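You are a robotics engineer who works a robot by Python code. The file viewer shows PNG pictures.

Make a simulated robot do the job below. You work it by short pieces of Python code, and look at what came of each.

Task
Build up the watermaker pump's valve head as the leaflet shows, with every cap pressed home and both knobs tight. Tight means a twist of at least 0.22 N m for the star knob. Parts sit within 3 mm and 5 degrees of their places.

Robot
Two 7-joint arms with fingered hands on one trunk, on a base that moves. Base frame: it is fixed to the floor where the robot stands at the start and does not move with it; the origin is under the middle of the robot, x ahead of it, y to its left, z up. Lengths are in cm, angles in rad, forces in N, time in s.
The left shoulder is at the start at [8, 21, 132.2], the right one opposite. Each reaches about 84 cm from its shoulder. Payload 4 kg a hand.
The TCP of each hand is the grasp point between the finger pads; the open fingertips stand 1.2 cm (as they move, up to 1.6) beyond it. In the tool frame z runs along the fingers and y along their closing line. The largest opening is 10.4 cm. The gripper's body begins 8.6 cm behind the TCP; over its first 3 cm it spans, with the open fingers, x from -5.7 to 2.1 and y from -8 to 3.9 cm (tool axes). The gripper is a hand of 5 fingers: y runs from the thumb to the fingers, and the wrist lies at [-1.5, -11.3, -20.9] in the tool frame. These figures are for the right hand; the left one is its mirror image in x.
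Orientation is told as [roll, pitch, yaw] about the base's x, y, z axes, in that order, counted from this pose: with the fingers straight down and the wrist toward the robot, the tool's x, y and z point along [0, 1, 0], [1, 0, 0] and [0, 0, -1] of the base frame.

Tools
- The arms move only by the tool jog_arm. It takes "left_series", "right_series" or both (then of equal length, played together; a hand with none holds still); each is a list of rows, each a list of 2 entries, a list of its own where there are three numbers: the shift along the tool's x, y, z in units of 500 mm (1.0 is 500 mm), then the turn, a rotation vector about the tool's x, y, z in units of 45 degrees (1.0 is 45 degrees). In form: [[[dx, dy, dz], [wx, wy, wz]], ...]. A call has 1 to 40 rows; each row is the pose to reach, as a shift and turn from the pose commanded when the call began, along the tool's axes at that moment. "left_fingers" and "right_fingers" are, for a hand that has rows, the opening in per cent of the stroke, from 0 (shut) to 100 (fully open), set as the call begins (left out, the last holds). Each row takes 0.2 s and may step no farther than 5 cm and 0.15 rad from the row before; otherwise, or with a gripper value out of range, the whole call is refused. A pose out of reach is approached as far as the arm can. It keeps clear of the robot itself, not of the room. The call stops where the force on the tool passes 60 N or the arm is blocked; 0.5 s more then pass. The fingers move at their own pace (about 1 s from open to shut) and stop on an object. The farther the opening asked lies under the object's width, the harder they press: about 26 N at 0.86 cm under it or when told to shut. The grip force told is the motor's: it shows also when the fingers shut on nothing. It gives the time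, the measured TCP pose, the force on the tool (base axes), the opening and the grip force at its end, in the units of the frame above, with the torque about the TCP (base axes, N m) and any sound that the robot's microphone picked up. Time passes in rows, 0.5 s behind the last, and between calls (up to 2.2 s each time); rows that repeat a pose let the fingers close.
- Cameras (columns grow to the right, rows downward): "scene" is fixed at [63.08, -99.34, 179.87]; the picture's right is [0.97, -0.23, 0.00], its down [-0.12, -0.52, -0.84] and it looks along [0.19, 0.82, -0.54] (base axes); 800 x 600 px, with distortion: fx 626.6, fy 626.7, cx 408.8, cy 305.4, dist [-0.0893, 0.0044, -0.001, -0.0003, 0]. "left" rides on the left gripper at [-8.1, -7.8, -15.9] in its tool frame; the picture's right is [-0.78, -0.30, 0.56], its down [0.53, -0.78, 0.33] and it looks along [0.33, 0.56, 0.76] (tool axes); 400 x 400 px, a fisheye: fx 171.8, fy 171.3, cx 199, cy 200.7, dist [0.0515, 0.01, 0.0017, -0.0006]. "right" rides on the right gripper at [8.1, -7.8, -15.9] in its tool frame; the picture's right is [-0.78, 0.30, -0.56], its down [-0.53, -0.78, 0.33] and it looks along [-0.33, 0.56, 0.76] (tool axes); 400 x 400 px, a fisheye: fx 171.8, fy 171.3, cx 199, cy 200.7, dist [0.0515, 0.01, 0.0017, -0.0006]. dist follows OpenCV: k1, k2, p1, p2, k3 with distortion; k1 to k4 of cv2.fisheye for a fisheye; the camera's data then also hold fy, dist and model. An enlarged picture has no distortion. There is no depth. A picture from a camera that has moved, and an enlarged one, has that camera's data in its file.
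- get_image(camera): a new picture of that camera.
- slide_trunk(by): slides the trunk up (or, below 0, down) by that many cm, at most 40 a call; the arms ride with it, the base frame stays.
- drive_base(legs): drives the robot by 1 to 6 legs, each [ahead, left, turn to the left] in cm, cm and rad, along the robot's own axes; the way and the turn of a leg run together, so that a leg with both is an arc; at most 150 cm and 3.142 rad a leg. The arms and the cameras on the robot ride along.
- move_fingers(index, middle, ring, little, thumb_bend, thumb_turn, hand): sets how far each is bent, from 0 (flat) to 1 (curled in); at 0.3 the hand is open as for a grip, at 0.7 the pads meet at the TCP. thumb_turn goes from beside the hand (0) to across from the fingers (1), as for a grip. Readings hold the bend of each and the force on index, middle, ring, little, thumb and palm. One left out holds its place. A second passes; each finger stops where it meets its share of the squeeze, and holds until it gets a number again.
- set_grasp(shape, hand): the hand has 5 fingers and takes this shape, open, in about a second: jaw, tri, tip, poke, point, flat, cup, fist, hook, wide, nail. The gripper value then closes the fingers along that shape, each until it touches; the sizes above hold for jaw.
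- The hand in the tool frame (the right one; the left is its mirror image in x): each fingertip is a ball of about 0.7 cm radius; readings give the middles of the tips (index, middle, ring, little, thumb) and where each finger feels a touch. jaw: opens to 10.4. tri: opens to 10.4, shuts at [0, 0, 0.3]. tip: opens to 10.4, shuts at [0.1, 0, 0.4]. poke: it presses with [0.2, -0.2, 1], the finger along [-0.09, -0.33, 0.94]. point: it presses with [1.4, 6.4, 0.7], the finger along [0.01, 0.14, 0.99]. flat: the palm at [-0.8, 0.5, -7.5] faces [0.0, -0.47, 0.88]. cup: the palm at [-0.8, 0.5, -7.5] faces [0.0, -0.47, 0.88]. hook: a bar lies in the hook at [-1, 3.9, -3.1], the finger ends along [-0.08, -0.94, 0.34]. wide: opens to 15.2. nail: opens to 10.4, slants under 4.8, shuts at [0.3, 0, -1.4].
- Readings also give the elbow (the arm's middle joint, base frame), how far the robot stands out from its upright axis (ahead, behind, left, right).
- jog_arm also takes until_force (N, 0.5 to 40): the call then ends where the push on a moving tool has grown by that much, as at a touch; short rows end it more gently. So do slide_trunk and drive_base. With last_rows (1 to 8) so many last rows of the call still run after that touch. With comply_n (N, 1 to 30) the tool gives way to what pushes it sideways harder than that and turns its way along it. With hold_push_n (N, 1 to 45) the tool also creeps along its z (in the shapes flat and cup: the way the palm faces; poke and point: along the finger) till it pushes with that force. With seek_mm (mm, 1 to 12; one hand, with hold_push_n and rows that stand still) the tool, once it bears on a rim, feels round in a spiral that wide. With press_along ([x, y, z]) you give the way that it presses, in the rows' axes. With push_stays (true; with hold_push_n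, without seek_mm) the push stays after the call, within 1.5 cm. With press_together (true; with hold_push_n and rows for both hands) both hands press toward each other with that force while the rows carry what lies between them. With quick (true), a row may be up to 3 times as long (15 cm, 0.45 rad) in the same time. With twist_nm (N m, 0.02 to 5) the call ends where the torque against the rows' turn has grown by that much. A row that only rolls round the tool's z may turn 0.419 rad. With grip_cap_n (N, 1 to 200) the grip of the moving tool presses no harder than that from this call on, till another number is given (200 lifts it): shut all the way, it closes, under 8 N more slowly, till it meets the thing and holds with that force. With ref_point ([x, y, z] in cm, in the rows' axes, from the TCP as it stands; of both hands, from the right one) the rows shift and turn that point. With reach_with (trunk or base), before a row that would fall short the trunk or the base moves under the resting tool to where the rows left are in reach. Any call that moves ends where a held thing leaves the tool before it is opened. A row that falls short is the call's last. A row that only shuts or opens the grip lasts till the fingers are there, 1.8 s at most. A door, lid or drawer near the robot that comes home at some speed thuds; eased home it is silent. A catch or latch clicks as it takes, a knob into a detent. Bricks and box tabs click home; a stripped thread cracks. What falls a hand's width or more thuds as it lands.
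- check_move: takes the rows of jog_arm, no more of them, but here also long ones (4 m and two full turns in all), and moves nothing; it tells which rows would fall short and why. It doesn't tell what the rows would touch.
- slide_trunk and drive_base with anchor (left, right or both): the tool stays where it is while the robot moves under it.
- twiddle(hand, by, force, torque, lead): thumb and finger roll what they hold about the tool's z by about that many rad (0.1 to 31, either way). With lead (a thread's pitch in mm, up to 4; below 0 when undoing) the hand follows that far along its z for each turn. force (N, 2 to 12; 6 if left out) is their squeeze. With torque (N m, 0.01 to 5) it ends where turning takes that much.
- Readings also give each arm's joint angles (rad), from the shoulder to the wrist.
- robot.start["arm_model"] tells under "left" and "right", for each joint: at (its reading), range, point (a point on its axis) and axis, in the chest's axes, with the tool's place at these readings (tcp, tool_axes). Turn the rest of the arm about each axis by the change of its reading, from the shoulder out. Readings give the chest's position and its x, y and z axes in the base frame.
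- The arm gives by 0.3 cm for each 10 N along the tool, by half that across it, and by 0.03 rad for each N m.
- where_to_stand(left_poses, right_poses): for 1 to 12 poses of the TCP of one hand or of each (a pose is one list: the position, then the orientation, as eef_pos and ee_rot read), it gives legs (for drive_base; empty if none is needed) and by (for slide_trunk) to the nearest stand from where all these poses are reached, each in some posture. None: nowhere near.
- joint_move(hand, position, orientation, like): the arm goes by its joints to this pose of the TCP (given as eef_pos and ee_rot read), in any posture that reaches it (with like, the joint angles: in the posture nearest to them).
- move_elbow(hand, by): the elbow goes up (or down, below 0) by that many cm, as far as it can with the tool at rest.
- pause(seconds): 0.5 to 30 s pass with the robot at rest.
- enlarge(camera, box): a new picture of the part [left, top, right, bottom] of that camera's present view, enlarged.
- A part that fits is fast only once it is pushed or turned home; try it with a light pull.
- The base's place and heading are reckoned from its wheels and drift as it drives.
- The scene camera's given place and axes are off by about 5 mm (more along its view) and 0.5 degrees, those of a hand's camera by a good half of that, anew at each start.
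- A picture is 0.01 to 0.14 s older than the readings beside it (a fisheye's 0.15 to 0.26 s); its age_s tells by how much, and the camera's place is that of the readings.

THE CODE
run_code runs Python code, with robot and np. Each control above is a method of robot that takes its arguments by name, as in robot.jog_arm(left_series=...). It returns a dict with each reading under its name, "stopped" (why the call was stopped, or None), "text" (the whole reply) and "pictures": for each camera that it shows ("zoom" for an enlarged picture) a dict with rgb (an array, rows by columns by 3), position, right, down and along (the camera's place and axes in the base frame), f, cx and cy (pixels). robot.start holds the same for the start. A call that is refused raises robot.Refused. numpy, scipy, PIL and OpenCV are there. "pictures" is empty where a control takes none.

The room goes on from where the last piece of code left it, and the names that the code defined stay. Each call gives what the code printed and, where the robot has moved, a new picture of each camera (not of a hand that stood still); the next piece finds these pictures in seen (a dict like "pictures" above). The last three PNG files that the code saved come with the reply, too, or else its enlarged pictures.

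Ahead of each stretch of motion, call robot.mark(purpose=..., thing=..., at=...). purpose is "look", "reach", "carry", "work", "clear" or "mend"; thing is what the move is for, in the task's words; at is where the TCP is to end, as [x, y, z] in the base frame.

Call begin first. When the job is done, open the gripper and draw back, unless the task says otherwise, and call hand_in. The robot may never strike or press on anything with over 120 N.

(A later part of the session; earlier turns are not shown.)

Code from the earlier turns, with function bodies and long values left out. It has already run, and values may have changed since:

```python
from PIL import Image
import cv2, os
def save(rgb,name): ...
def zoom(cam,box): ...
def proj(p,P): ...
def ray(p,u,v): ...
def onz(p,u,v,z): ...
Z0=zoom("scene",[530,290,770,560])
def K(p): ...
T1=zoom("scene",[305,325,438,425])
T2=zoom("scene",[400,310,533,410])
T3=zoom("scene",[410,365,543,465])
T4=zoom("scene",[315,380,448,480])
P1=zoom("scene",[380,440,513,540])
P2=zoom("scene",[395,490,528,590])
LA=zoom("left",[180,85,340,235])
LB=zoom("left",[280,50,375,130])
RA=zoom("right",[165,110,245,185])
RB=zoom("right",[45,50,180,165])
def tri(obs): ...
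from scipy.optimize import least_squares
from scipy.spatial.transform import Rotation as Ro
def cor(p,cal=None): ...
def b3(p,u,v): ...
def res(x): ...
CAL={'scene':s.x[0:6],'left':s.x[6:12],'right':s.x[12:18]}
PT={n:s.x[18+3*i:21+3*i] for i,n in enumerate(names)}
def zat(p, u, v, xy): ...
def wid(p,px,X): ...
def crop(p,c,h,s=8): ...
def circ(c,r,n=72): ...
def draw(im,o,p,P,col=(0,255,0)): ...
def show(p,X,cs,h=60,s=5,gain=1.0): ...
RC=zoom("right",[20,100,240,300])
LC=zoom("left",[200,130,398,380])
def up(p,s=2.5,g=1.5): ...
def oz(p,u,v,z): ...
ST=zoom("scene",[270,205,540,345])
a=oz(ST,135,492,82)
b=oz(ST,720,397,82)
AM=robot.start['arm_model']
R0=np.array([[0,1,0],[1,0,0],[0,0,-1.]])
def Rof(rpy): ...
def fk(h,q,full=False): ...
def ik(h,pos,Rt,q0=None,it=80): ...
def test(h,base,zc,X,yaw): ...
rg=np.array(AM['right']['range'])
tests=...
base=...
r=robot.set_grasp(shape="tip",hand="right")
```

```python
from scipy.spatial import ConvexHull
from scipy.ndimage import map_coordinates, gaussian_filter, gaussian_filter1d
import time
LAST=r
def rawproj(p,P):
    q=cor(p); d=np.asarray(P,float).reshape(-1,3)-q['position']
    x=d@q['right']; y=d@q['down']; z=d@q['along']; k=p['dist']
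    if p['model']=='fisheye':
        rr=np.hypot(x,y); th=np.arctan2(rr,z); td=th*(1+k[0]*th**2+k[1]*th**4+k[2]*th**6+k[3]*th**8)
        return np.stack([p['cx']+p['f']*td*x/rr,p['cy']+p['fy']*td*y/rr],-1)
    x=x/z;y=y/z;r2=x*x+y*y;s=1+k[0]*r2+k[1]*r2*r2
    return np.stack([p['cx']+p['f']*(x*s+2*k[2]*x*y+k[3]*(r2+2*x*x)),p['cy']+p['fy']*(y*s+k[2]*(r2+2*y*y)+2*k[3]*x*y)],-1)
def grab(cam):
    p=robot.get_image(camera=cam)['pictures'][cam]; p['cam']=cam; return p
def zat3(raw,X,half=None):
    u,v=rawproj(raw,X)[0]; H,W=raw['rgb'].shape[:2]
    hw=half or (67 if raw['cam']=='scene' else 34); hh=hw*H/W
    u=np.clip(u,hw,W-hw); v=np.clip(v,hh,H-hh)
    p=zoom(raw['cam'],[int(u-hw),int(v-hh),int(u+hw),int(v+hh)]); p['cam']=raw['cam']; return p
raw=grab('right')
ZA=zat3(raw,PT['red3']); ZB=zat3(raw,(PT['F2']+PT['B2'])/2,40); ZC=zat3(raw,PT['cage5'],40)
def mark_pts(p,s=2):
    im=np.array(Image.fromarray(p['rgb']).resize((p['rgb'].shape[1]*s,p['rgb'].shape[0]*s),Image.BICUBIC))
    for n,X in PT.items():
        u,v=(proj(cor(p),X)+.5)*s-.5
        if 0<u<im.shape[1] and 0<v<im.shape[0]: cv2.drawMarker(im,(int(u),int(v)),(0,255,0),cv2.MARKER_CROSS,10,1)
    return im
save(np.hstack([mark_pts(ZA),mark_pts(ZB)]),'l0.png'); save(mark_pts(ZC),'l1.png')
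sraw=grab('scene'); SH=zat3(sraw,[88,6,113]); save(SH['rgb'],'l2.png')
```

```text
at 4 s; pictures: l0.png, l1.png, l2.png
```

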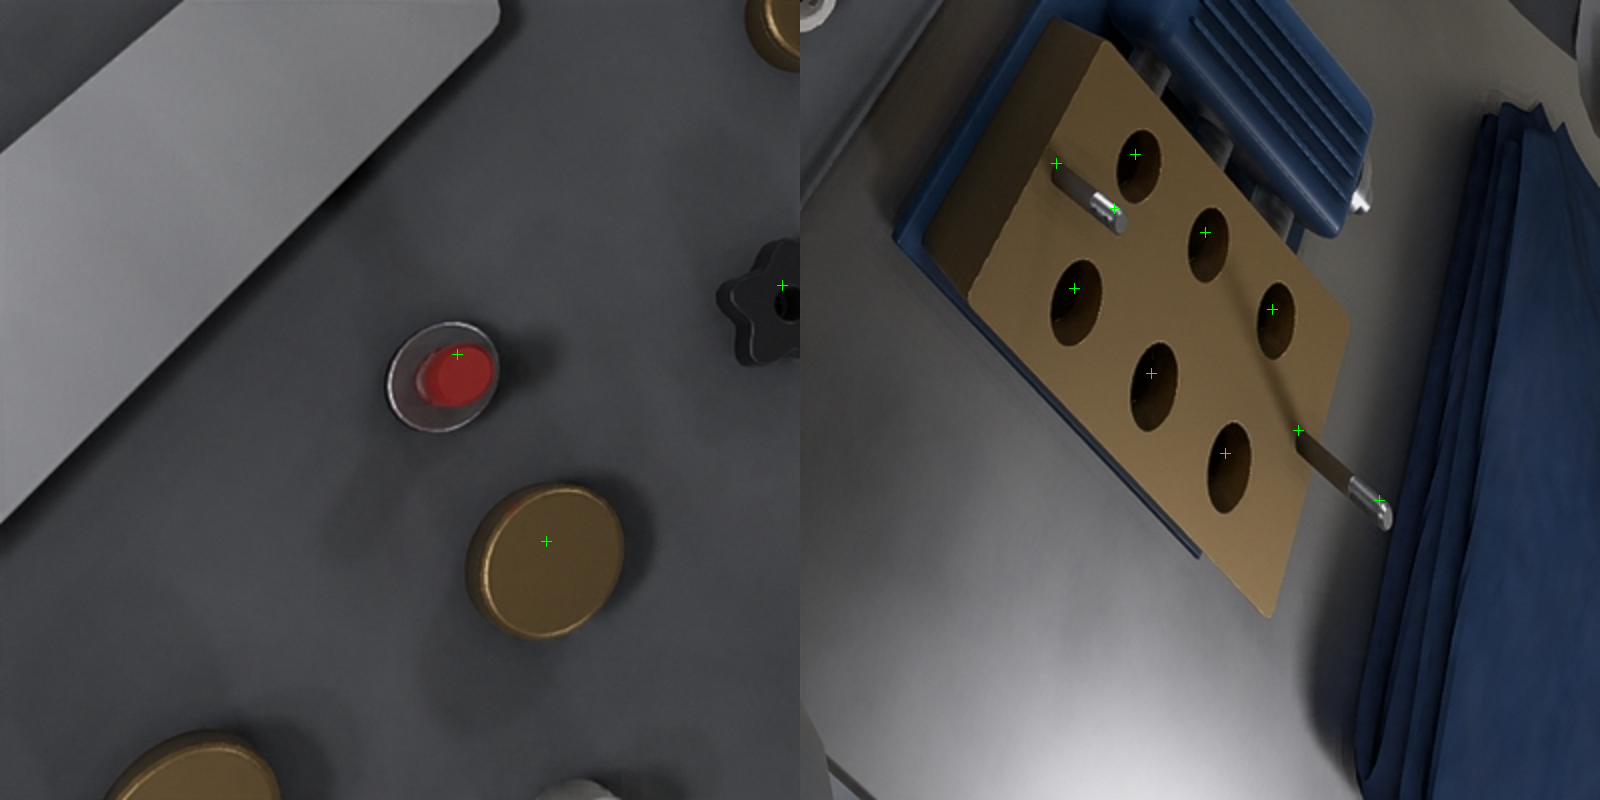

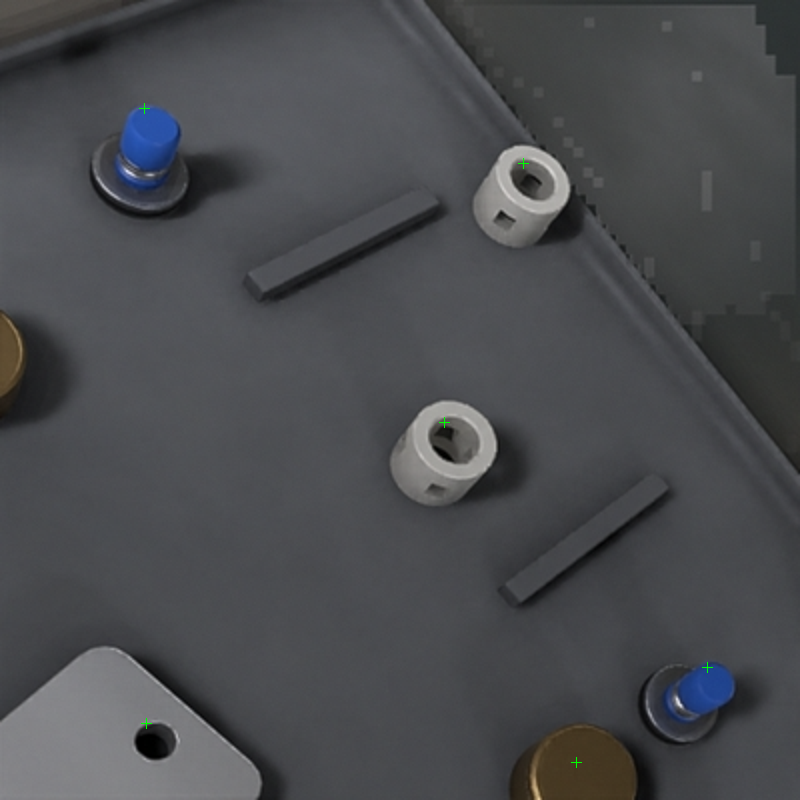

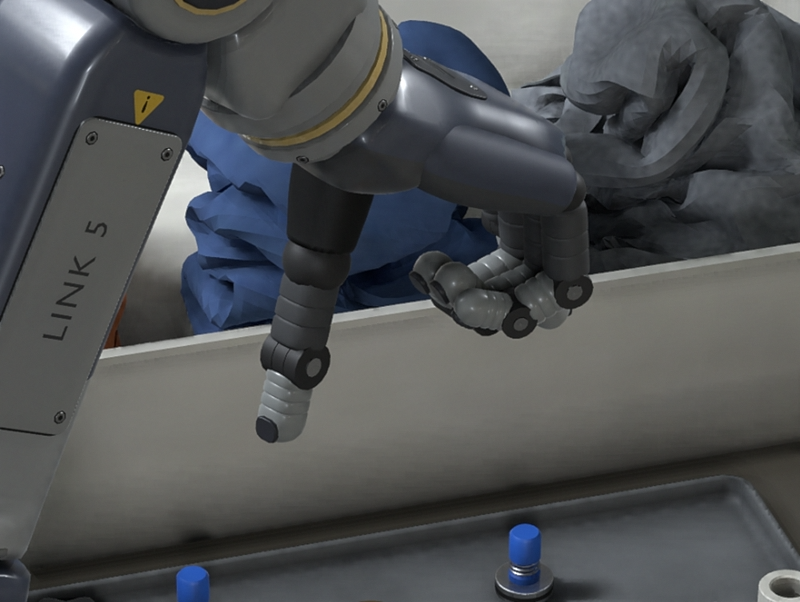

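```python
MOD={'bore':[[(1.34,0)]],
 'cage':[[(1.22,0),(1.275,-0.06),(1.275,-2.34),(1.22,-2.4)]],
 'cap':[[(1.56,0),(1.68,-0.12),(1.68,-1.76),(1.64,-1.8)]],
 'valve':[[(0.57,0),(0.7,-0.13),(0.7,-1.4)],[(1.27,-2.55),(1.27,-2.8),(1.24,-3.0),(1.12,-3.1)]],
 'hole':[[(0.46,0)]],'knob':[[(0.45,0)]]}
def kind(n):
    if n[0] in 'FB': return 'bore'
    for k in ('cage','cap','hole','knob'):
        if n.startswith(k): return k
    if n.startswith(('red','blue')): return 'valve'
def outline(q,X,model,Rm=np.eye(3),n=90):
    hulls=[]
    for comp in model:
        P=np.vstack([circ([0,0,dz],r,120) for r,dz in comp])@Rm.T+X
        uv=proj(q,P); h=ConvexHull(uv); hulls.append((uv[h.vertices],h.equations))
    pp=[];nn=[]
    for i,(V,eq) in enumerate(hulls):
        V2=np.vstack([V,V[:1]]); L=np.r_[0,np.cumsum(np.linalg.norm(np.diff(V2,axis=0),axis=1))]
        s=np.linspace(0,L[-1],n,endpoint=False)
        f=lambda s:np.stack([np.interp(s%L[-1],L,V2[:,0]),np.interp(s%L[-1],L,V2[:,1])],1)
        p=f(s); t=f(s+1)-f(s-1); t/=np.linalg.norm(t,axis=1)[:,None]; nr=np.stack([t[:,1],-t[:,0]],1)
        ok=np.ones(n,bool)
        for j in range(i): ok&=((p@hulls[j][1][:,:2].T+hulls[j][1][:,2]).max(1)>2)
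        pp.append(p[ok]);nn.append(nr[ok])
    return np.vstack(pp),np.vstack(nn)
def smooth(p):
    if 'sm' not in p:
        g=np.sqrt(p['rgb'].astype(np.float32)+8)*8
        p['sm']=np.stack([gaussian_filter(g[...,c],0.8) for c in range(3)],-1)
    return p['sm']
def profiles(p,pt,nr,w,st=0.25):
    s=np.arange(-w,w+1e-6,st); xy=pt[:,None,:]+nr[:,None,:]*s[None,:,None]; im=smooth(p)
    v=np.stack([map_coordinates(im[...,c],[xy[...,1],xy[...,0]],order=1,mode='nearest') for c in range(3)],-1)
    g=np.linalg.norm(gaussian_filter1d(v,0.6/st,axis=1,order=1),axis=2)/st
    return s,g
def meas(p,X,model,search=20,Rm=np.eye(3),mask=None,dil=True):
    q=cor(p); X=np.array(X,float); pt,nr=outline(q,X,model,Rm); c0=proj(q,X); H,W=p['rgb'].shape[:2]
    if mask is not None:
        k=mask(pt,nr); pt,nr=pt[k],nr[k]
    off=np.zeros(2)
    if search:
        s,g=profiles(p,pt,nr,search*1.5+2,0.5); g=np.minimum(g,6)
        im=smooth(p); gx=np.gradient(im,axis=1); gy=np.gradient(im,axis=0)
        d=np.arange(-search,search+1); D=np.stack(np.meshgrid(d,d),-1).reshape(-1,2)
        xy=np.rint(pt[None]+D[:,None]).astype(int); xx=np.clip(xy[...,0],0,W-1); yy=np.clip(xy[...,1],0,H-1)
        sc=np.minimum(np.linalg.norm(gx[yy,xx]*nr[None,:,0:1]+gy[yy,xx]*nr[None,:,1:2],axis=-1),6).mean(1)
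        off=D[sc.argmax()].astype(float)
    dl=0
    for w in (4,3,2.5):
        P=pt+off+nr*dl; s,g=profiles(p,P,nr,w); gi=(g*np.exp(-0.5*(s/w)**2)).argmax(1); gm=g[np.arange(len(g)),gi]
        e=s[gi]; ok=(gm>1.0)&(gi>0)&(gi<len(s)-1)&(P[:,0]>3)&(P[:,0]<W-4)&(P[:,1]>3)&(P[:,1]<H-4)
        if ok.sum()<8: return None
        A=np.c_[nr,np.ones(len(nr))*dil][ok]; wt=np.minimum(gm[ok],5)/5; w2=wt.copy()
        for _ in range(8):
            x=np.linalg.solve(A.T@(A*w2[:,None])+np.diag([1e-3,1e-3,0.5]),A.T@(e[ok]*w2)); rr=e[ok]-A@x; w2=wt/(1+(rr/0.5)**2)
        off=off+x[:2]; dl+=x[2]
    inl=np.abs(rr)<1
    scale=q['f']/((X-q['position'])@q['along'])
    return dict(uv=c0+off,off=off,dil=dl/scale,inl=inl.sum()/len(pt),rms=float(np.sqrt((rr[inl]**2).mean())) if inl.any() else 9,pt=pt+off+nr*dl,scale=scale)
def tile(p,m,sz=200):
    pt=m['pt']; c=(pt.min(0)+pt.max(0))/2; h=int((pt.max(0)-pt.min(0)).max()/2*1.35)+3
    u,v=int(c[0]),int(c[1]); im=np.array(Image.fromarray(p['rgb']).crop((u-h,v-h,u+h,v+h)).resize((sz,sz),Image.BICUBIC))
    im=np.clip(255*(im/255.)**0.7,0,255).astype(np.uint8); s=sz/(2*h)
    for a,b in pt[::2]: cv2.circle(im,(int(round((a-u+h+.5)*s-.5)),int(round((b-v+h+.5)*s-.5))),0 if sz<300 else 1,(0,255,0),-1)
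    return im
def sheet(ts,name,cols=8):
    ts=list(ts)
    while len(ts)%cols: ts.append(np.zeros_like(ts[0]))
    save(np.vstack([np.hstack(ts[i:i+cols]) for i in range(0,len(ts),cols)]),name)
OBJ=[n for n in PT if kind(n)]
OBS=[]
ts=[]
for n in OBJ:
    best=None
    for p in [T1,T2,T3,T4,P1,P2]:
        u,v=proj(cor(p),PT[n]-[0,0,0 if kind(n)=='bore' else 1]); mg=min(u,800-u,v,602-v)
        if best is None or mg>best[0]: best=(mg,p)
    p=best[1]; m=meas(p,PT[n],MOD[kind(n)],search=6)
    print(n,'scene',m['off'],round(m['dil'],3),round(m['inl'],2),round(m['rms'],2)); ts.append(tile(p,m)); OBS.append((n,p,m))
sheet(ts,'l0.png')
ts=[];NEW=[]
for n in OBJ:
    p=zat3(raw,PT[n]-[0,0,1],30); m=meas(p,PT[n],MOD[kind(n)],search=18)
    if m is None: print(n,'none'); continue
    print(n,'right',m['off']/m['scale'],round(m['dil'],3),round(m['inl'],2),round(m['rms'],2)); ts.append(tile(p,m)); NEW.append((n,p,m))
sheet(ts,'l1.png')
```

```text
F1 scene [-1.02 -0.04] -0.007 1.0 0.17
B1 scene [-0.17 -0.02] -0.008 1.0 0.17
F2 scene [-0.34 -0.51] -0.006 1.0 0.19
B2 scene [-0.99  0.23] -0.006 1.0 0.18
F3 scene [-0.13 -1.16] -0.006 1.0 0.21
B3 scene [-0.57 -0.77] -0.006 0.9 0.19
capA scene [-1.35 -0.86] 0.012 0.93 0.39
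capB scene [-0.77 -1.32] 0.024 0.89 0.48
capC scene [ 0.19 -1.15] 0.012 0.87 0.47
hole1 scene [-0.32  0.61] 0.016 1.0 0.17
hole2 scene [0.43 0.9 ] 0.009 1.0 0.13
cage scene [-0.53 -0.93] 0.014 0.91 0.23
cage2 scene [ 0.3  -0.41] 0.014 0.99 0.23
capD scene [-0.31 -1.9 ] 0.025 0.94 0.37
capE scene [ 0.28 -0.43] 0.022 0.83 0.42
capF scene [-0.34 -3.12] 0.032 0.9 0.38
cage3 scene [ 0.63 -1.08] 0.013 0.99 0.21
cage4 scene [ 0.99 -0.55] 0.013 0.97 0.17
cage5 scene [ 0.81 -0.38] 0.009 0.99 0.28
cage6 scene [ 0.76 -1.46] 0.015 1.0 0.21
knob1 scene [-0.12  0.08] -0.008 1.0 0.24
knob2 scene [-0.24  0.06] -0.016 1.0 0.14
red1 scene [ 0.4  -0.31] -0.017 0.81 0.44
red2 scene [ 0.35 -0.44] -0.013 0.81 0.37
red3 scene [-0.21 -0.21] -0.017 0.88 0.38
blue1 scene [ 0.41 -1.55] -0.013 0.83 0.4
blue2 scene [-0.59 -1.66] -0.004 0.85 0.47
blue3 scene [ 0.21 -2.37] -0.012 0.86 0.38
F1 right [0.11 0.58] 0.001 1.0 0.17
B1 right [0.17 0.53] -0.002 1.0 0.16
F2 right [0.12 0.56] -0.002 1.0 0.17
B2 right [0.15 0.59] -0.005 1.0 0.17
F3 right [0.14 0.61] -0.003 1.0 0.14
B3 right [0.15 0.56] -0.008 1.0 0.12
capA right [0.01 0.5 ] -0.009 0.8 0.41
capB right [0.14 0.45] 0.004 0.83 0.46
capC right [0.18 0.46] 0.017 0.9 0.33
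hole1 right [0.06 0.46] 0.039 1.0 0.22
hole2 right [0.26 0.49] 0.021 1.0 0.14
cage right [0.1  0.45] 0.008 1.0 0.26
cage2 right [0.14 0.48] 0.019 0.98 0.2
capD right [0.27 0.47] 0.026 0.96 0.28
capE right [0.31 0.51] 0.023 0.9 0.31
capF right [0.21 0.41] 0.012 0.83 0.41
cage3 right [0.27 0.44] 0.014 0.99 0.22
cage4 right [0.33 0.46] 0.013 1.0 0.23
cage5 right [0.34 0.52] 0.008 1.0 0.18
cage6 right [0.37 0.5 ] 0.011 1.0 0.21
knob1 right [0.24 0.52] 0.0 1.0 0.18
knob2 right [0.2  0.46] 0.014 1.0 0.13
red1 right [-0.24  0.62] -0.014 0.27 0.47
red2 right [0.34 0.51] 0.035 0.38 0.49
red3 right [0.2  0.43] 0.01 0.88 0.42
blue1 right [0.33 0.48] -0.015 0.81 0.43
blue2 right [0.21 0.45] -0.035 0.74 0.46
blue3 right [0.3 0.5] -0.001 0.79 0.33
at 4 s; pictures: l0.png, l1.png
```

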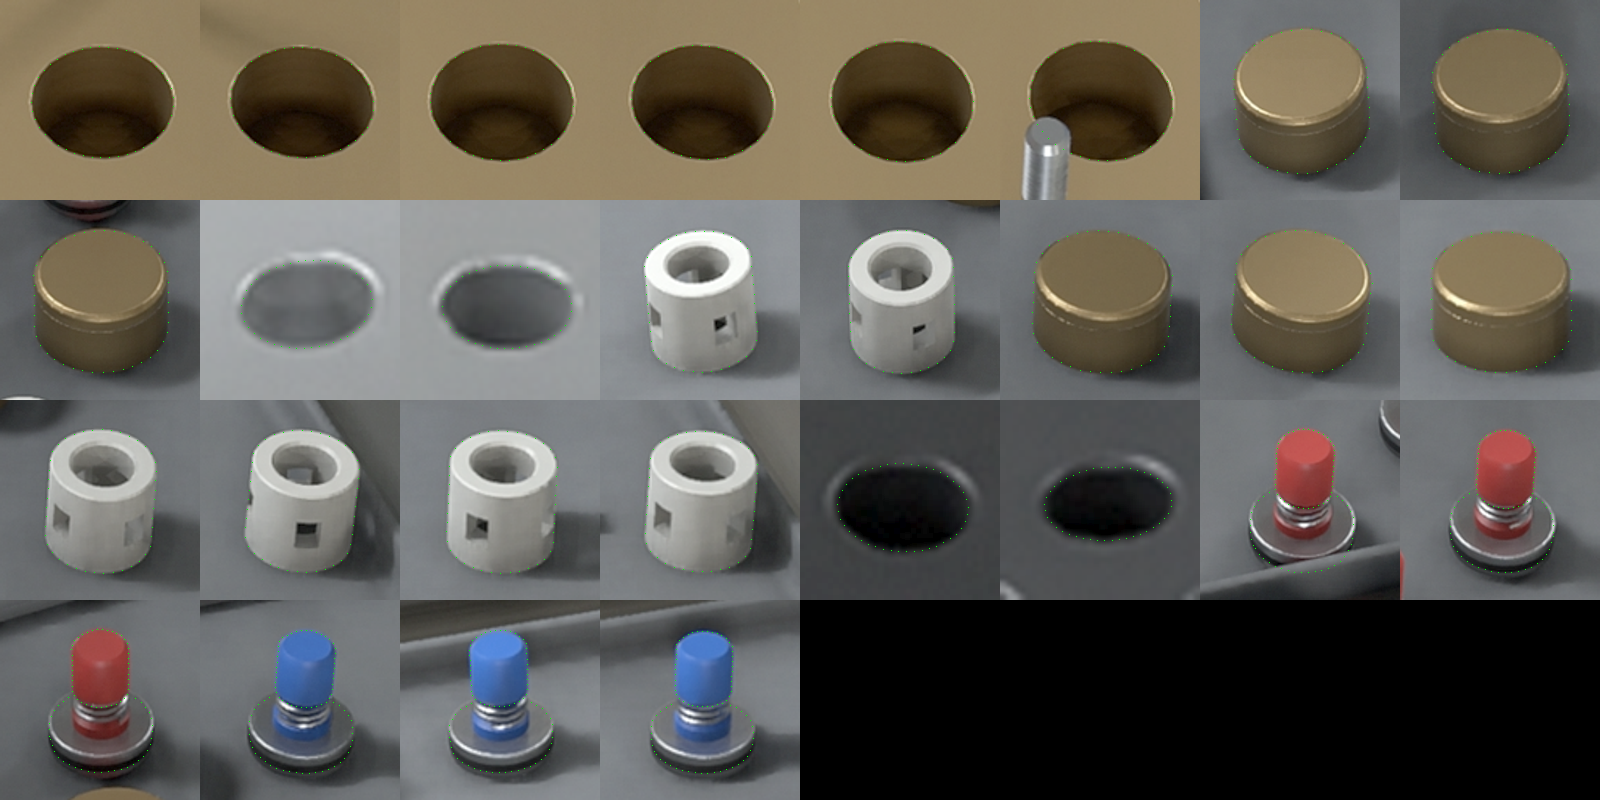

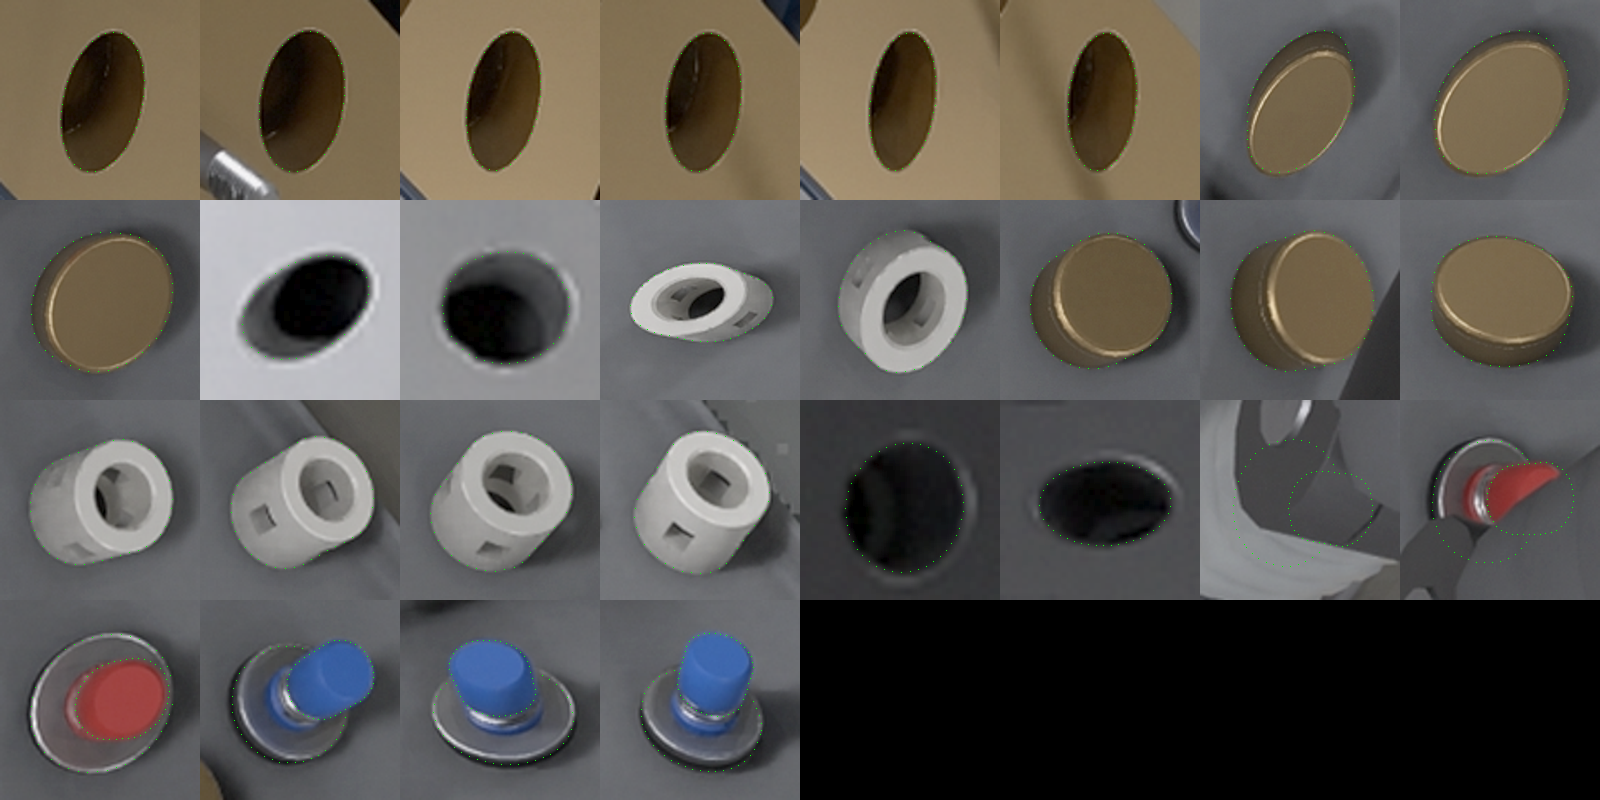

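```python
for p in [LA,LB,RA,RB,RC,LC]: p['old']=True
CAL['drift']=np.zeros(3); CAL['shot']={}
def cor(p,cal=None):
    cal=cal or CAL; c=cal[p['cam']]
    if 'R' not in p:
        R=np.stack([p['right'],p['down'],p['along']],1); U,_,Vt=np.linalg.svd(R); p['R']=U@Vt
    R=p['R']; pos=p['position']+R@c[:3]; R2=R@Ro.from_rotvec(c[3:]).as_matrix()
    s=cal['shot'].get(p.get('shot'))
    if s is not None: pos=pos+s[:3]; R2=Ro.from_rotvec(s[3:]).as_matrix()@R2
    if p.get('old') or p['cam']=='scene':
        d=cal['drift']; Rz=Ro.from_rotvec([0,0,d[2]]).as_matrix(); o=np.array([41,8.6,0]); pos=Rz@(pos-o)+o+[d[0],d[1],0]; R2=Rz@R2
    return dict(position=pos,right=R2[:,0],down=R2[:,1],along=R2[:,2],f=p['f'],cx=p['cx'],cy=p['cy'])
for p in [LA,LB]: p['shot']='L0'
for p in [RA,RB]: p['shot']='R0'
for n,p,m in NEW:
    p['shot']='R1'
    if m['inl']>0.7: OBS.append((n,p,m))
for p,ns in [(RA,['F1','F2','F3','B1','B2','B3']),(LB,['F1','F2','F3','B2','B3']),(LA,['capA','capB','capC','cage','cage2','cage3','cage5','capF','F1','B2']),(RB,['cage','cage2','cage5','cage6','cage3','capA','capB','capC','capF'])]:
    for n in ns:
        m=meas(p,PT[n],MOD[kind(n)],search=2)
        if m and m['inl']>0.7: OBS.append((n,p,m))
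lraw=grab('left'); ts=[]
for n in ['cage','cage5','cage6','blue2','blue3','capF','knob2']:
    p=zat3(lraw,PT[n]-[0,0,1],30); p['shot']='L1'; m=meas(p,PT[n],MOD[kind(n)],search=18)
    if m and m['inl']>0.7: OBS.append((n,p,m)); ts.append(tile(p,m))
sheet(ts,'l0.png')
def BA(verbose=True):
    global CAL
    ns=sorted({n for n,_,_ in OBS}); sh=sorted({p['shot'] for _,p,_ in OBS if 'shot' in p})
    gr={}
    for n in ns: gr.setdefault(kind(n) or n[:2],[]).append(ns.index(n))
    def unpack(x):
        cal={'scene':x[0:6],'left':x[6:12],'right':x[12:18],'drift':x[18:21],'shot':{s:x[21+6*i:27+6*i] for i,s in enumerate(sh)}}
        return cal,x[21+6*len(sh):].reshape(-1,3)
    def res(x):
        cal,X=unpack(x); r=[]; cc={}
        for n,p,m in OBS:
            k=(p['cam'],p.get('shot'))
            if k not in cc: cc[k]=cor(p,cal)
            q=dict(cc[k],f=p['f'],cx=p['cx'],cy=p['cy'])
            sg=np.hypot(0.3,m['scale']*{'bore':0.006,'cage':0.01,'cap':0.025,'valve':0.025}.get(kind(n),0.02))
            r.append((proj(q,X[ns.index(n)])-m['uv'])/sg)
        r+=[x[0:3]/[.4,.4,.8],x[3:6]/0.007,x[6:9]/.25,x[9:12]/.004,x[12:15]/.25,x[15:18]/.004,x[18:21]/[1,1,.015]]
        for s in sh: r.append(cal['shot'][s]/[.03,.03,.03,.001,.001,.001])
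        for g in gr.values(): r.append((X[g,2]-X[g,2].mean())/0.01)
        return np.concatenate(r)
    x0=np.concatenate([CAL['scene'],CAL['left'],CAL['right'],CAL['drift']]+[CAL['shot'].get(s,np.zeros(6)) for s in sh]+[PT[n] for n in ns])
    s=least_squares(res,x0,loss='soft_l1',f_scale=2,x_scale='jac',max_nfev=25)
    CAL,X=unpack(s.x); sd=np.sqrt(np.diag(np.linalg.inv(s.jac.T@s.jac)))
    for i,n in enumerate(ns): PT[n]=X[i]
    print('cost',round(s.cost,1),len(s.fun),len(x0)); print(s.x[:18].reshape(3,6)*[1,1,1,57.3,57.3,57.3],CAL['drift']*[1,1,57.3]); print('sd right',sd[12:18]*[1,1,1,57.3,57.3,57.3])
    if verbose:
        for i,n in enumerate(ns): print(n,X[i],sd[21+6*len(sh):].reshape(-1,3)[i])
    for k in sh[-6:]: print(k,CAL['shot'][k]*[1,1,1,1e3,1e3,1e3])
t0=time.time();BA();print(time.time()-t0)
```

```text
cost 22.2 255 129
[[-0.35 -0.12  0.17 -0.59 -0.11 -0.07]
 [-0.23  0.23  0.03  0.07  0.3  -0.25]
 [ 0.39  0.05  0.32 -0.12  0.05 -0.  ]] [ 0.01 -0.47 -0.02]
sd right [0.21 0.19 0.19 0.09 0.09 0.11]
B1 [ 86.69 -22.23  88.33] [0.22 0.31 0.3 ]
B2 [ 86.98 -27.86  88.32] [0.22 0.34 0.3 ]
B3 [ 87.26 -33.48  88.33] [0.23 0.36 0.3 ]
F1 [ 81.47 -22.49  88.32] [0.22 0.31 0.3 ]
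F2 [ 81.75 -28.12  88.32] [0.23 0.34 0.3 ]
F3 [ 82.04 -33.74  88.33] [0.24 0.36 0.3 ]
blue1 [103.28   6.67  85.76] [0.22 0.22 0.31]
blue2 [84.56 29.31 85.76] [0.2  0.2  0.31]
blue3 [99.32 29.09 85.76] [0.22 0.21 0.31]
cage [71.11 23.61 84.92] [0.22 0.2  0.32]
cage2 [81.1  -5.37 84.92] [0.21 0.24 0.32]
cage3 [100.45   0.41  84.92] [0.22 0.23 0.32]
cage4 [110.77   5.41  84.92] [0.25 0.23 0.32]
cage5 [101.49  17.37  84.92] [0.22 0.2  0.32]
cage6 [109.64  23.66  84.93] [0.25 0.21 0.32]
capA [70.92 -6.47 84.33] [0.23 0.25 0.32]
capB [76.21  1.47 84.33] [0.21 0.22 0.32]
capC [84.3   0.24 84.33] [0.2  0.23 0.32]
capD [98.53  6.82 84.34] [0.21 0.22 0.32]
capE [105.65  -4.88  84.33] [0.23 0.25 0.32]
capF [91.63 25.88 84.33] [0.21 0.2  0.32]
hole1 [71.3  10.85 83.68] [0.22 0.2  0.32]
hole2 [89.87 14.5  83.68] [0.2  0.2  0.32]
knob1 [92.49  0.78 84.39] [0.21 0.23 0.32]
knob2 [78.93 29.14 84.39] [0.21 0.21 0.32]
red1 [92.63 -9.   85.76] [0.21 0.26 0.31]
red2 [96.79 -6.19 85.76] [0.22 0.25 0.31]
red3 [85.08  5.32 85.76] [0.2  0.21 0.31]
L0 [-0.   -0.01  0.01 -1.57  0.06 -0.33]
L1 [-0.    0.01 -0.01  0.89  0.32  0.38]
R0 [ 0.    0.01  0.   -0.33  0.32  0.48]
R1 [ 0.   -0.01 -0.    0.33 -0.12 -0.58]
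4.012198448181152
at 4 s; pictures: l0.png
```

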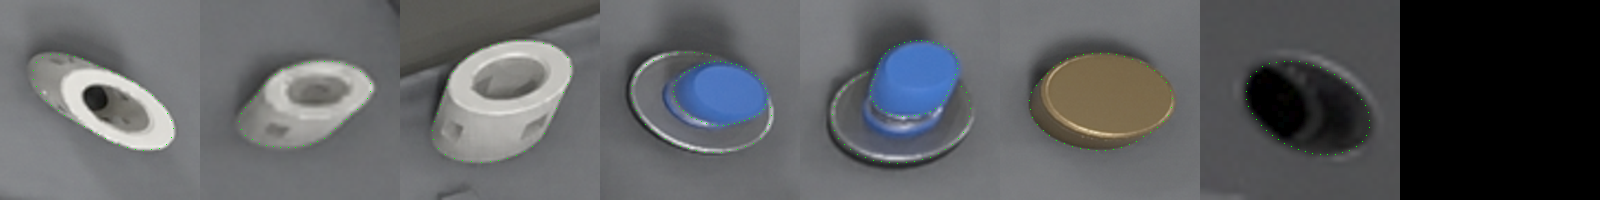

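```python
from scipy.interpolate import CubicSpline, PchipInterpolator
from scipy.spatial.transform import Slerp
def pose(r=None):
    r=r or LAST; return np.array(r['right_eef_pos'],float),Rof(r['right_ee_rot'])
def brief(r):
    print('t',r['t'],'pos',np.array(r['right_eef_pos']),'rot',r['right_ee_rot'],'F',r['right_wrist_force'],'T',r['right_wrist_torque'],'w',r['right_width'],'g',r['right_grasp_force'],'ff',r['right_finger forces'],'stopped:',r['stopped'])
    known=('t:','left_','right_','trunk travel','robot x','stands out','chest ')
    for l in r['text'].split('\n'):
        if l and not l.startswith(known): print('  >',l)
def rows_from(poses,p0=None,Ra=None):
    if p0 is None: p0,Ra=pose()
    return [[[float(v) for v in Ra.T@(np.array(p)-p0)/50],[float(v) for v in Ro.from_matrix(Ra.T@R).as_rotvec()/(np.pi/4)]] for p,R in poses]
def path(wps,v=3.6,w=0.12,acc=1.0,blend=3.0,vend=None):
    # wps: list of (pos, R); corners rounded, eased at both ends
    p0,Ra=pose(); P=[p0]+[np.array(p,float) for p,_ in wps]; Rs=[Ra]+[R for _,R in wps]
    rv=[Ro.from_matrix(Ra.T@R).as_rotvec() for R in Rs]
    Q=[np.r_[p,r_*v/w] for p,r_ in zip(P,rv)]
    pts_=[Q[0]]
    for i in range(1,len(Q)-1):
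        a=Q[i-1]-Q[i]; b=Q[i+1]-Q[i]; la,lb=np.linalg.norm(a),np.linalg.norm(b)
        A=Q[i]+a/max(la,1e-9)*min(blend,la*(0.5 if i>1 else 0.7)); B=Q[i]+b/max(lb,1e-9)*min(blend,lb*(0.5 if i<len(Q)-2 else 0.7))
        for t in np.linspace(0,1,12): pts_.append((1-t)**2*A+2*t*(1-t)*Q[i]+t*t*B)
    pts_.append(Q[-1]); pts_=np.array(pts_)
    d=np.diff(pts_,axis=0); ds=np.maximum(np.linalg.norm(d[:,:3],axis=1),np.linalg.norm(d[:,3:],axis=1)); L=np.r_[0,np.cumsum(ds+1e-9)]
    n=1
    while True:
        k=np.arange(n); st=np.minimum(v,acc*np.minimum(k+0.7,n-k-0.5))
        if st.sum()>=L[-1]: break
        n+=1
    s=np.cumsum(st)*L[-1]/st.sum()
    out=np.stack([np.interp(s,L,pts_[:,j]) for j in range(6)],1)
    return [(o[:3],Ra@Ro.from_rotvec(o[3:]*w/v).as_matrix()) for o in out]
def jog(poses,fingers=None,quiet=False,**kw):
    global LAST
    if fingers is not None: kw['right_fingers']=float(fingers)
    LAST=robot.jog_arm(right_series=rows_from(poses),**kw)
    if not quiet: brief(LAST)
    return LAST
def Y(yaw): return Rof([0,0,yaw])
def pc(w): return w/10.4*100
def tips():
    p,R=pose(); return np.array(LAST['right_fingertips'])@R.T+p
def ball(im,s,p,X,r=0.7,col=(0,255,0)):
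    q=cor(p); d=X-q['position']; d/=np.linalg.norm(d); a=np.cross(d,[0,0,1]); a/=np.linalg.norm(a); b=np.cross(d,a)
    for t in np.linspace(0,6.28,48):
        u,v=(proj(q,X+r*(a*np.cos(t)+b*np.sin(t)))+.5)*s-.5; cv2.circle(im,(int(round(u)),int(round(v))),1,col,-1)
def view(p,s=2,tip=True,objs=(),gam=0.75):
    im=np.array(Image.fromarray(p['rgb']).resize((int(p['rgb'].shape[1]*s),int(p['rgb'].shape[0]*s)),Image.BICUBIC))
    im=np.clip(255*(im/255.)**gam,0,255).astype(np.uint8)
    if tip:
        T=tips()
        for i in (0,4): ball(im,s,p,T[i])
    for X,mod,*Rm in objs:
        pt,_=outline(cor(p),np.array(X,float),MOD[mod] if isinstance(mod,str) else mod,*(Rm or [np.eye(3)]),n=60)
        for u,v in (pt+.5)*s-.5: cv2.circle(im,(int(round(u)),int(round(v))),1,(255,0,255),-1)
    return im
robot.mark(purpose="reach",thing="red valve",at=list(PT['red3']-[0,0,0.3]))
pp=path([(PT['red3']+[0,0,2.0],Y(0.43))])
r=jog(pp,fingers=pc(3.0)); print(r['right_fingertips'],r['right_joint angles'],r['right_elbow'])
raw=grab('right'); p=zat3(raw,pose()[0]-[0,0,1.5],30); sraw=grab('scene'); ps=zat3(sraw,pose()[0])
save(view(p,objs=[(PT['red3'],'valve')]),'l0.png'); save(view(ps,1.5,objs=[(PT['red3'],'valve')]),'l1.png')
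```

```text
t 7.3 pos [84.99  5.22 87.93] rot [0.0, 0.001, 0.43] F [-0.1, 0.1, -0.3] T [-0.01, 0.0, 0.0] w 2.95 g 0.2 ff [0.1, 0.1, 0.1, 0.0, 0.0, 0.0] stopped: None
  > right joints allow a turn about the tool's z of: [1.571, -4.014]
[[0.04, 2.24, 0.37], [-0.84, -0.45, -4.71], [-2.52, -0.67, -5.46], [-3.63, -0.82, -6.24], [0.01, -2.28, 0.31]] [0.271, -0.286, -0.127, 1.955, 0.07, -1.031, -0.175] [46.64, -8.91, 103.81]
at 7 s; pictures: scene, right, l0.png, l1.png
```

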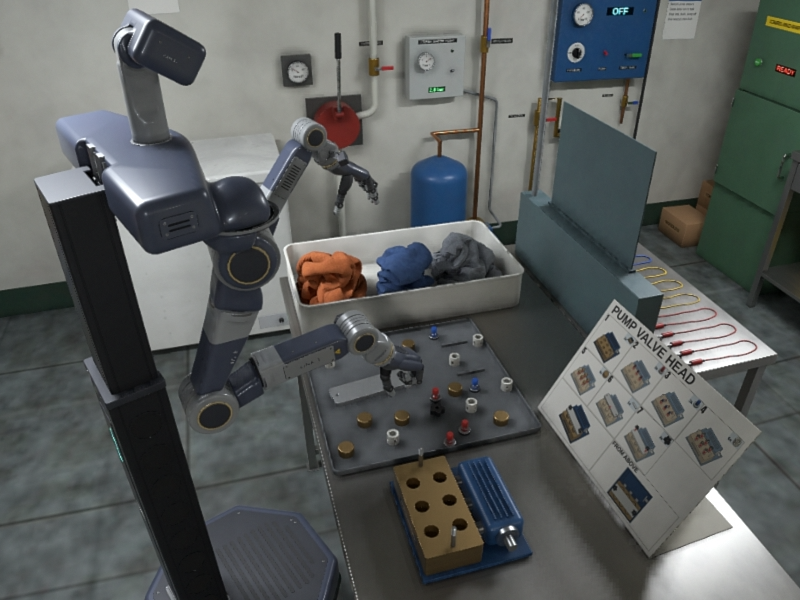

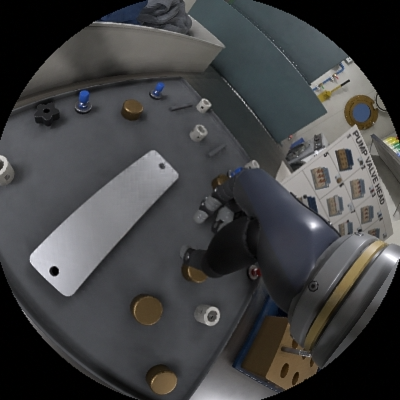

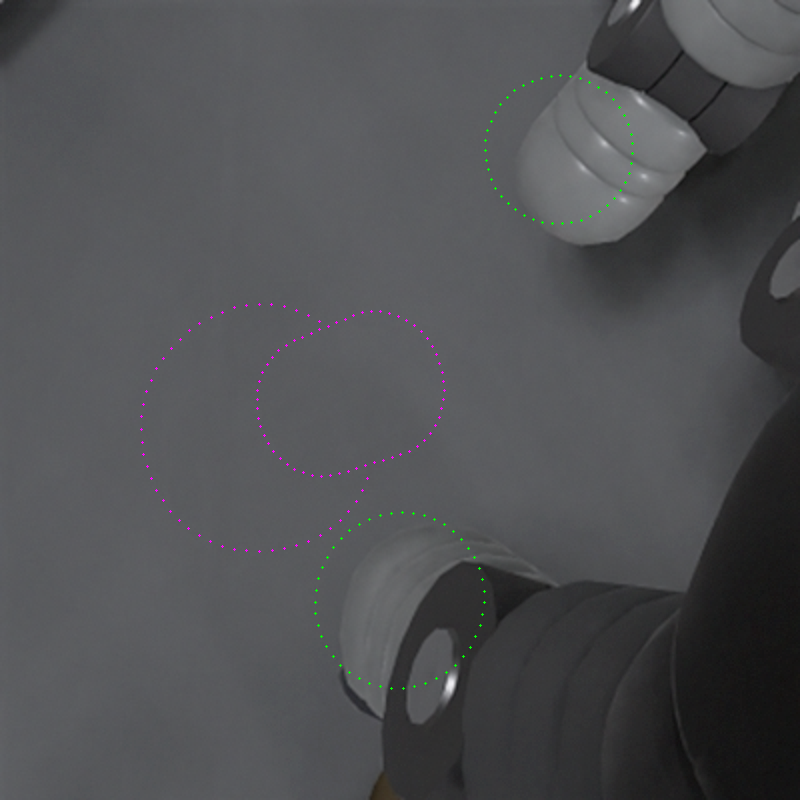

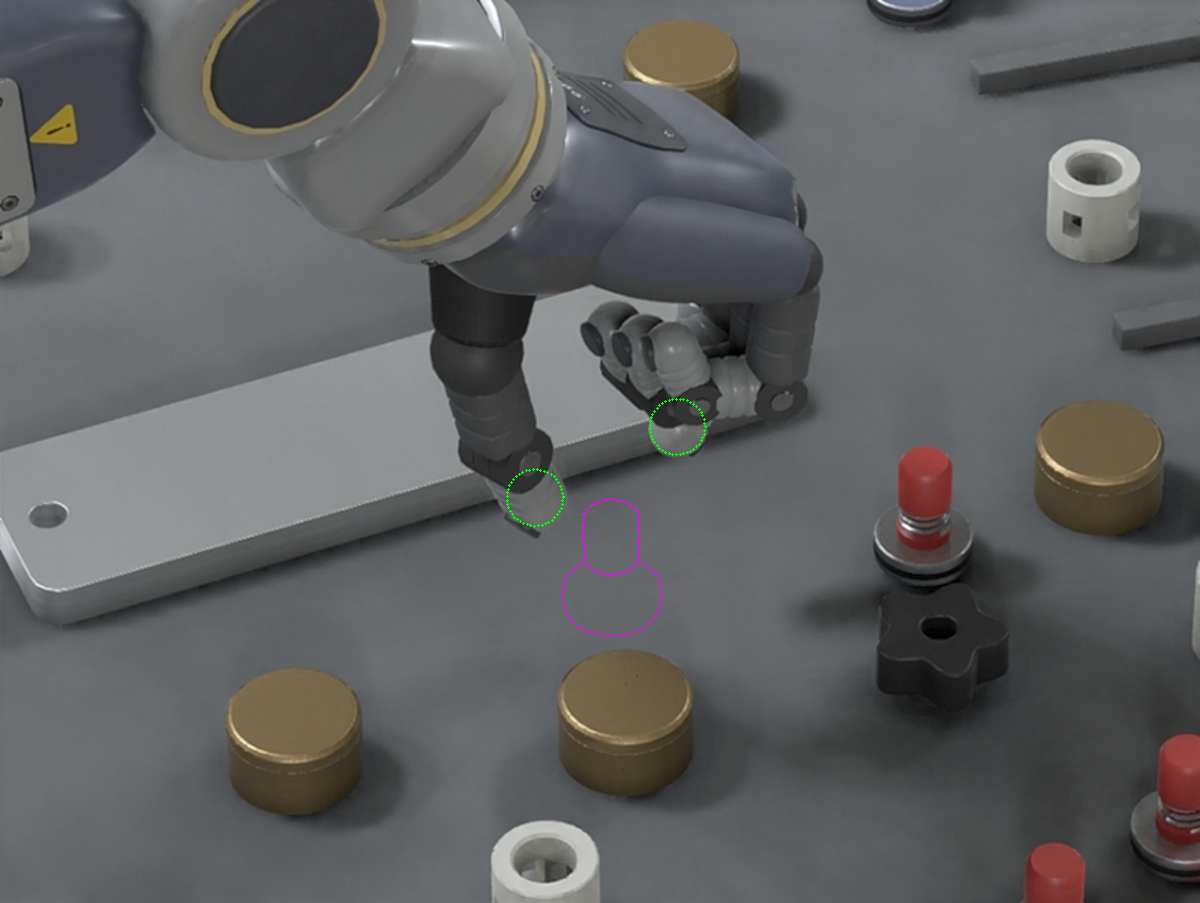

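```python
def locate(p,X,model,search=12,**kw):
    m=meas(p,X,MOD[model] if isinstance(model,str) else model,search=search,**kw)
    if m is None: return None,None
    return onz(cor(p),*m['uv'],X[2]),m
X0=oz(ps,925/1.5,461/1.5,85.76); print(X0)
PT_old=dict(PT)
Xn,m=locate(ps,X0,'valve'); print(Xn,m['inl'])
PT['red3']=Xn; OBS=[o for o in OBS if o[0]!='red3']
def survey(names=None,cam='scene',shot=None,add=False,search=8,name='l0.png',thr=0.7):
    rw=grab(cam); ts=[]; out={}
    for n in names or OBJ:
        p=zat3(rw,PT[n]-[0,0,0 if kind(n)=='bore' else 1],None if cam=='scene' else 30)
        X,m=locate(p,PT[n],kind(n),search=search)
        if m is None: print(n,'not seen'); continue
        print(n,(X-PT[n])[:2],round(m['inl'],2),end=' | '); ts.append(tile(p,m)); out[n]=(X,m,p)
        if add and m['inl']>thr:
            if shot: p['shot']=shot
            p.pop('sm',None); OBS.append((n,p,m))
    print()
    if name: sheet(ts,name)
    return out
o=survey()
OBS.append(('red3',o['red3'][2],o['red3'][1]))
o=survey(['capA','capB','capF','cage','cage2','cage5','cage6','blue2','blue3','knob2','hole1','hole2'],'right','R2',add=True,name='l1.png')
```

```text
[93.39  5.47 85.76]
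[93.4   5.5  85.76] 0.8633540372670807
F1 [ 0. -0.] 1.0 | B1 [0. 0.] 1.0 | F2 [0.01 0.01] 1.0 | B2 [0.01 0.01] 1.0 | F3 [ 0. -0.] 1.0 | B3 [-0. -0.] 0.9 | capA [-0.01 -0.01] 0.93 | capB [-0.02  0.01] 0.94 | capC [-0.01  0.02] 0.9 | hole1 [0.02 0.02] 1.0 | hole2 [-0.09 -0.54] 0.79 | cage [0.01 0.01] 0.43 | cage2 [ 0.   -0.01] 1.0 | capD [0.01 0.02] 0.94 | capE [ 0.01 -0.01] 0.9 | capF [0.05 0.09] 0.72 | cage3 [ 0.01 -0.01] 1.0 | cage4 [-0.   -0.03] 0.97 | cage5 [ 0.   -0.03] 0.97 | cage6 [ 0.   -0.01] 1.0 | knob1 [ 0.   -0.01] 1.0 | knob2 [0.2  0.12] 0.32 | red1 [0.02 0.  ] 0.74 | red2 [ 0.01 -0.  ] 0.78 | red3 [-0.02 -0.02] 0.87 | blue1 [0.01 0.  ] 0.88 | blue2 [-0.3  -0.67] 0.3 | blue3 [0.01 0.02] 0.82 | 
capA [-0.05 -0.42] 0.76 | capB [ 0.01 -0.26] 0.78 | capF [0.19 0.08] 0.91 | cage [-0.07  0.05] 0.81 | cage2 [ 0.11 -0.37] 0.99 | cage5 [0.3  0.01] 0.99 | cage6 [0.36 0.09] 1.0 | blue2 [0.11 0.16] 0.62 | blue3 [0.25 0.15] 0.81 | knob2 [0.01 0.13] 1.0 | hole1 [-0.06 -0.12] 0.94 | hole2 [ 0.2  -0.02] 0.83 |
at 7 s; pictures: l0.png, l1.png
```

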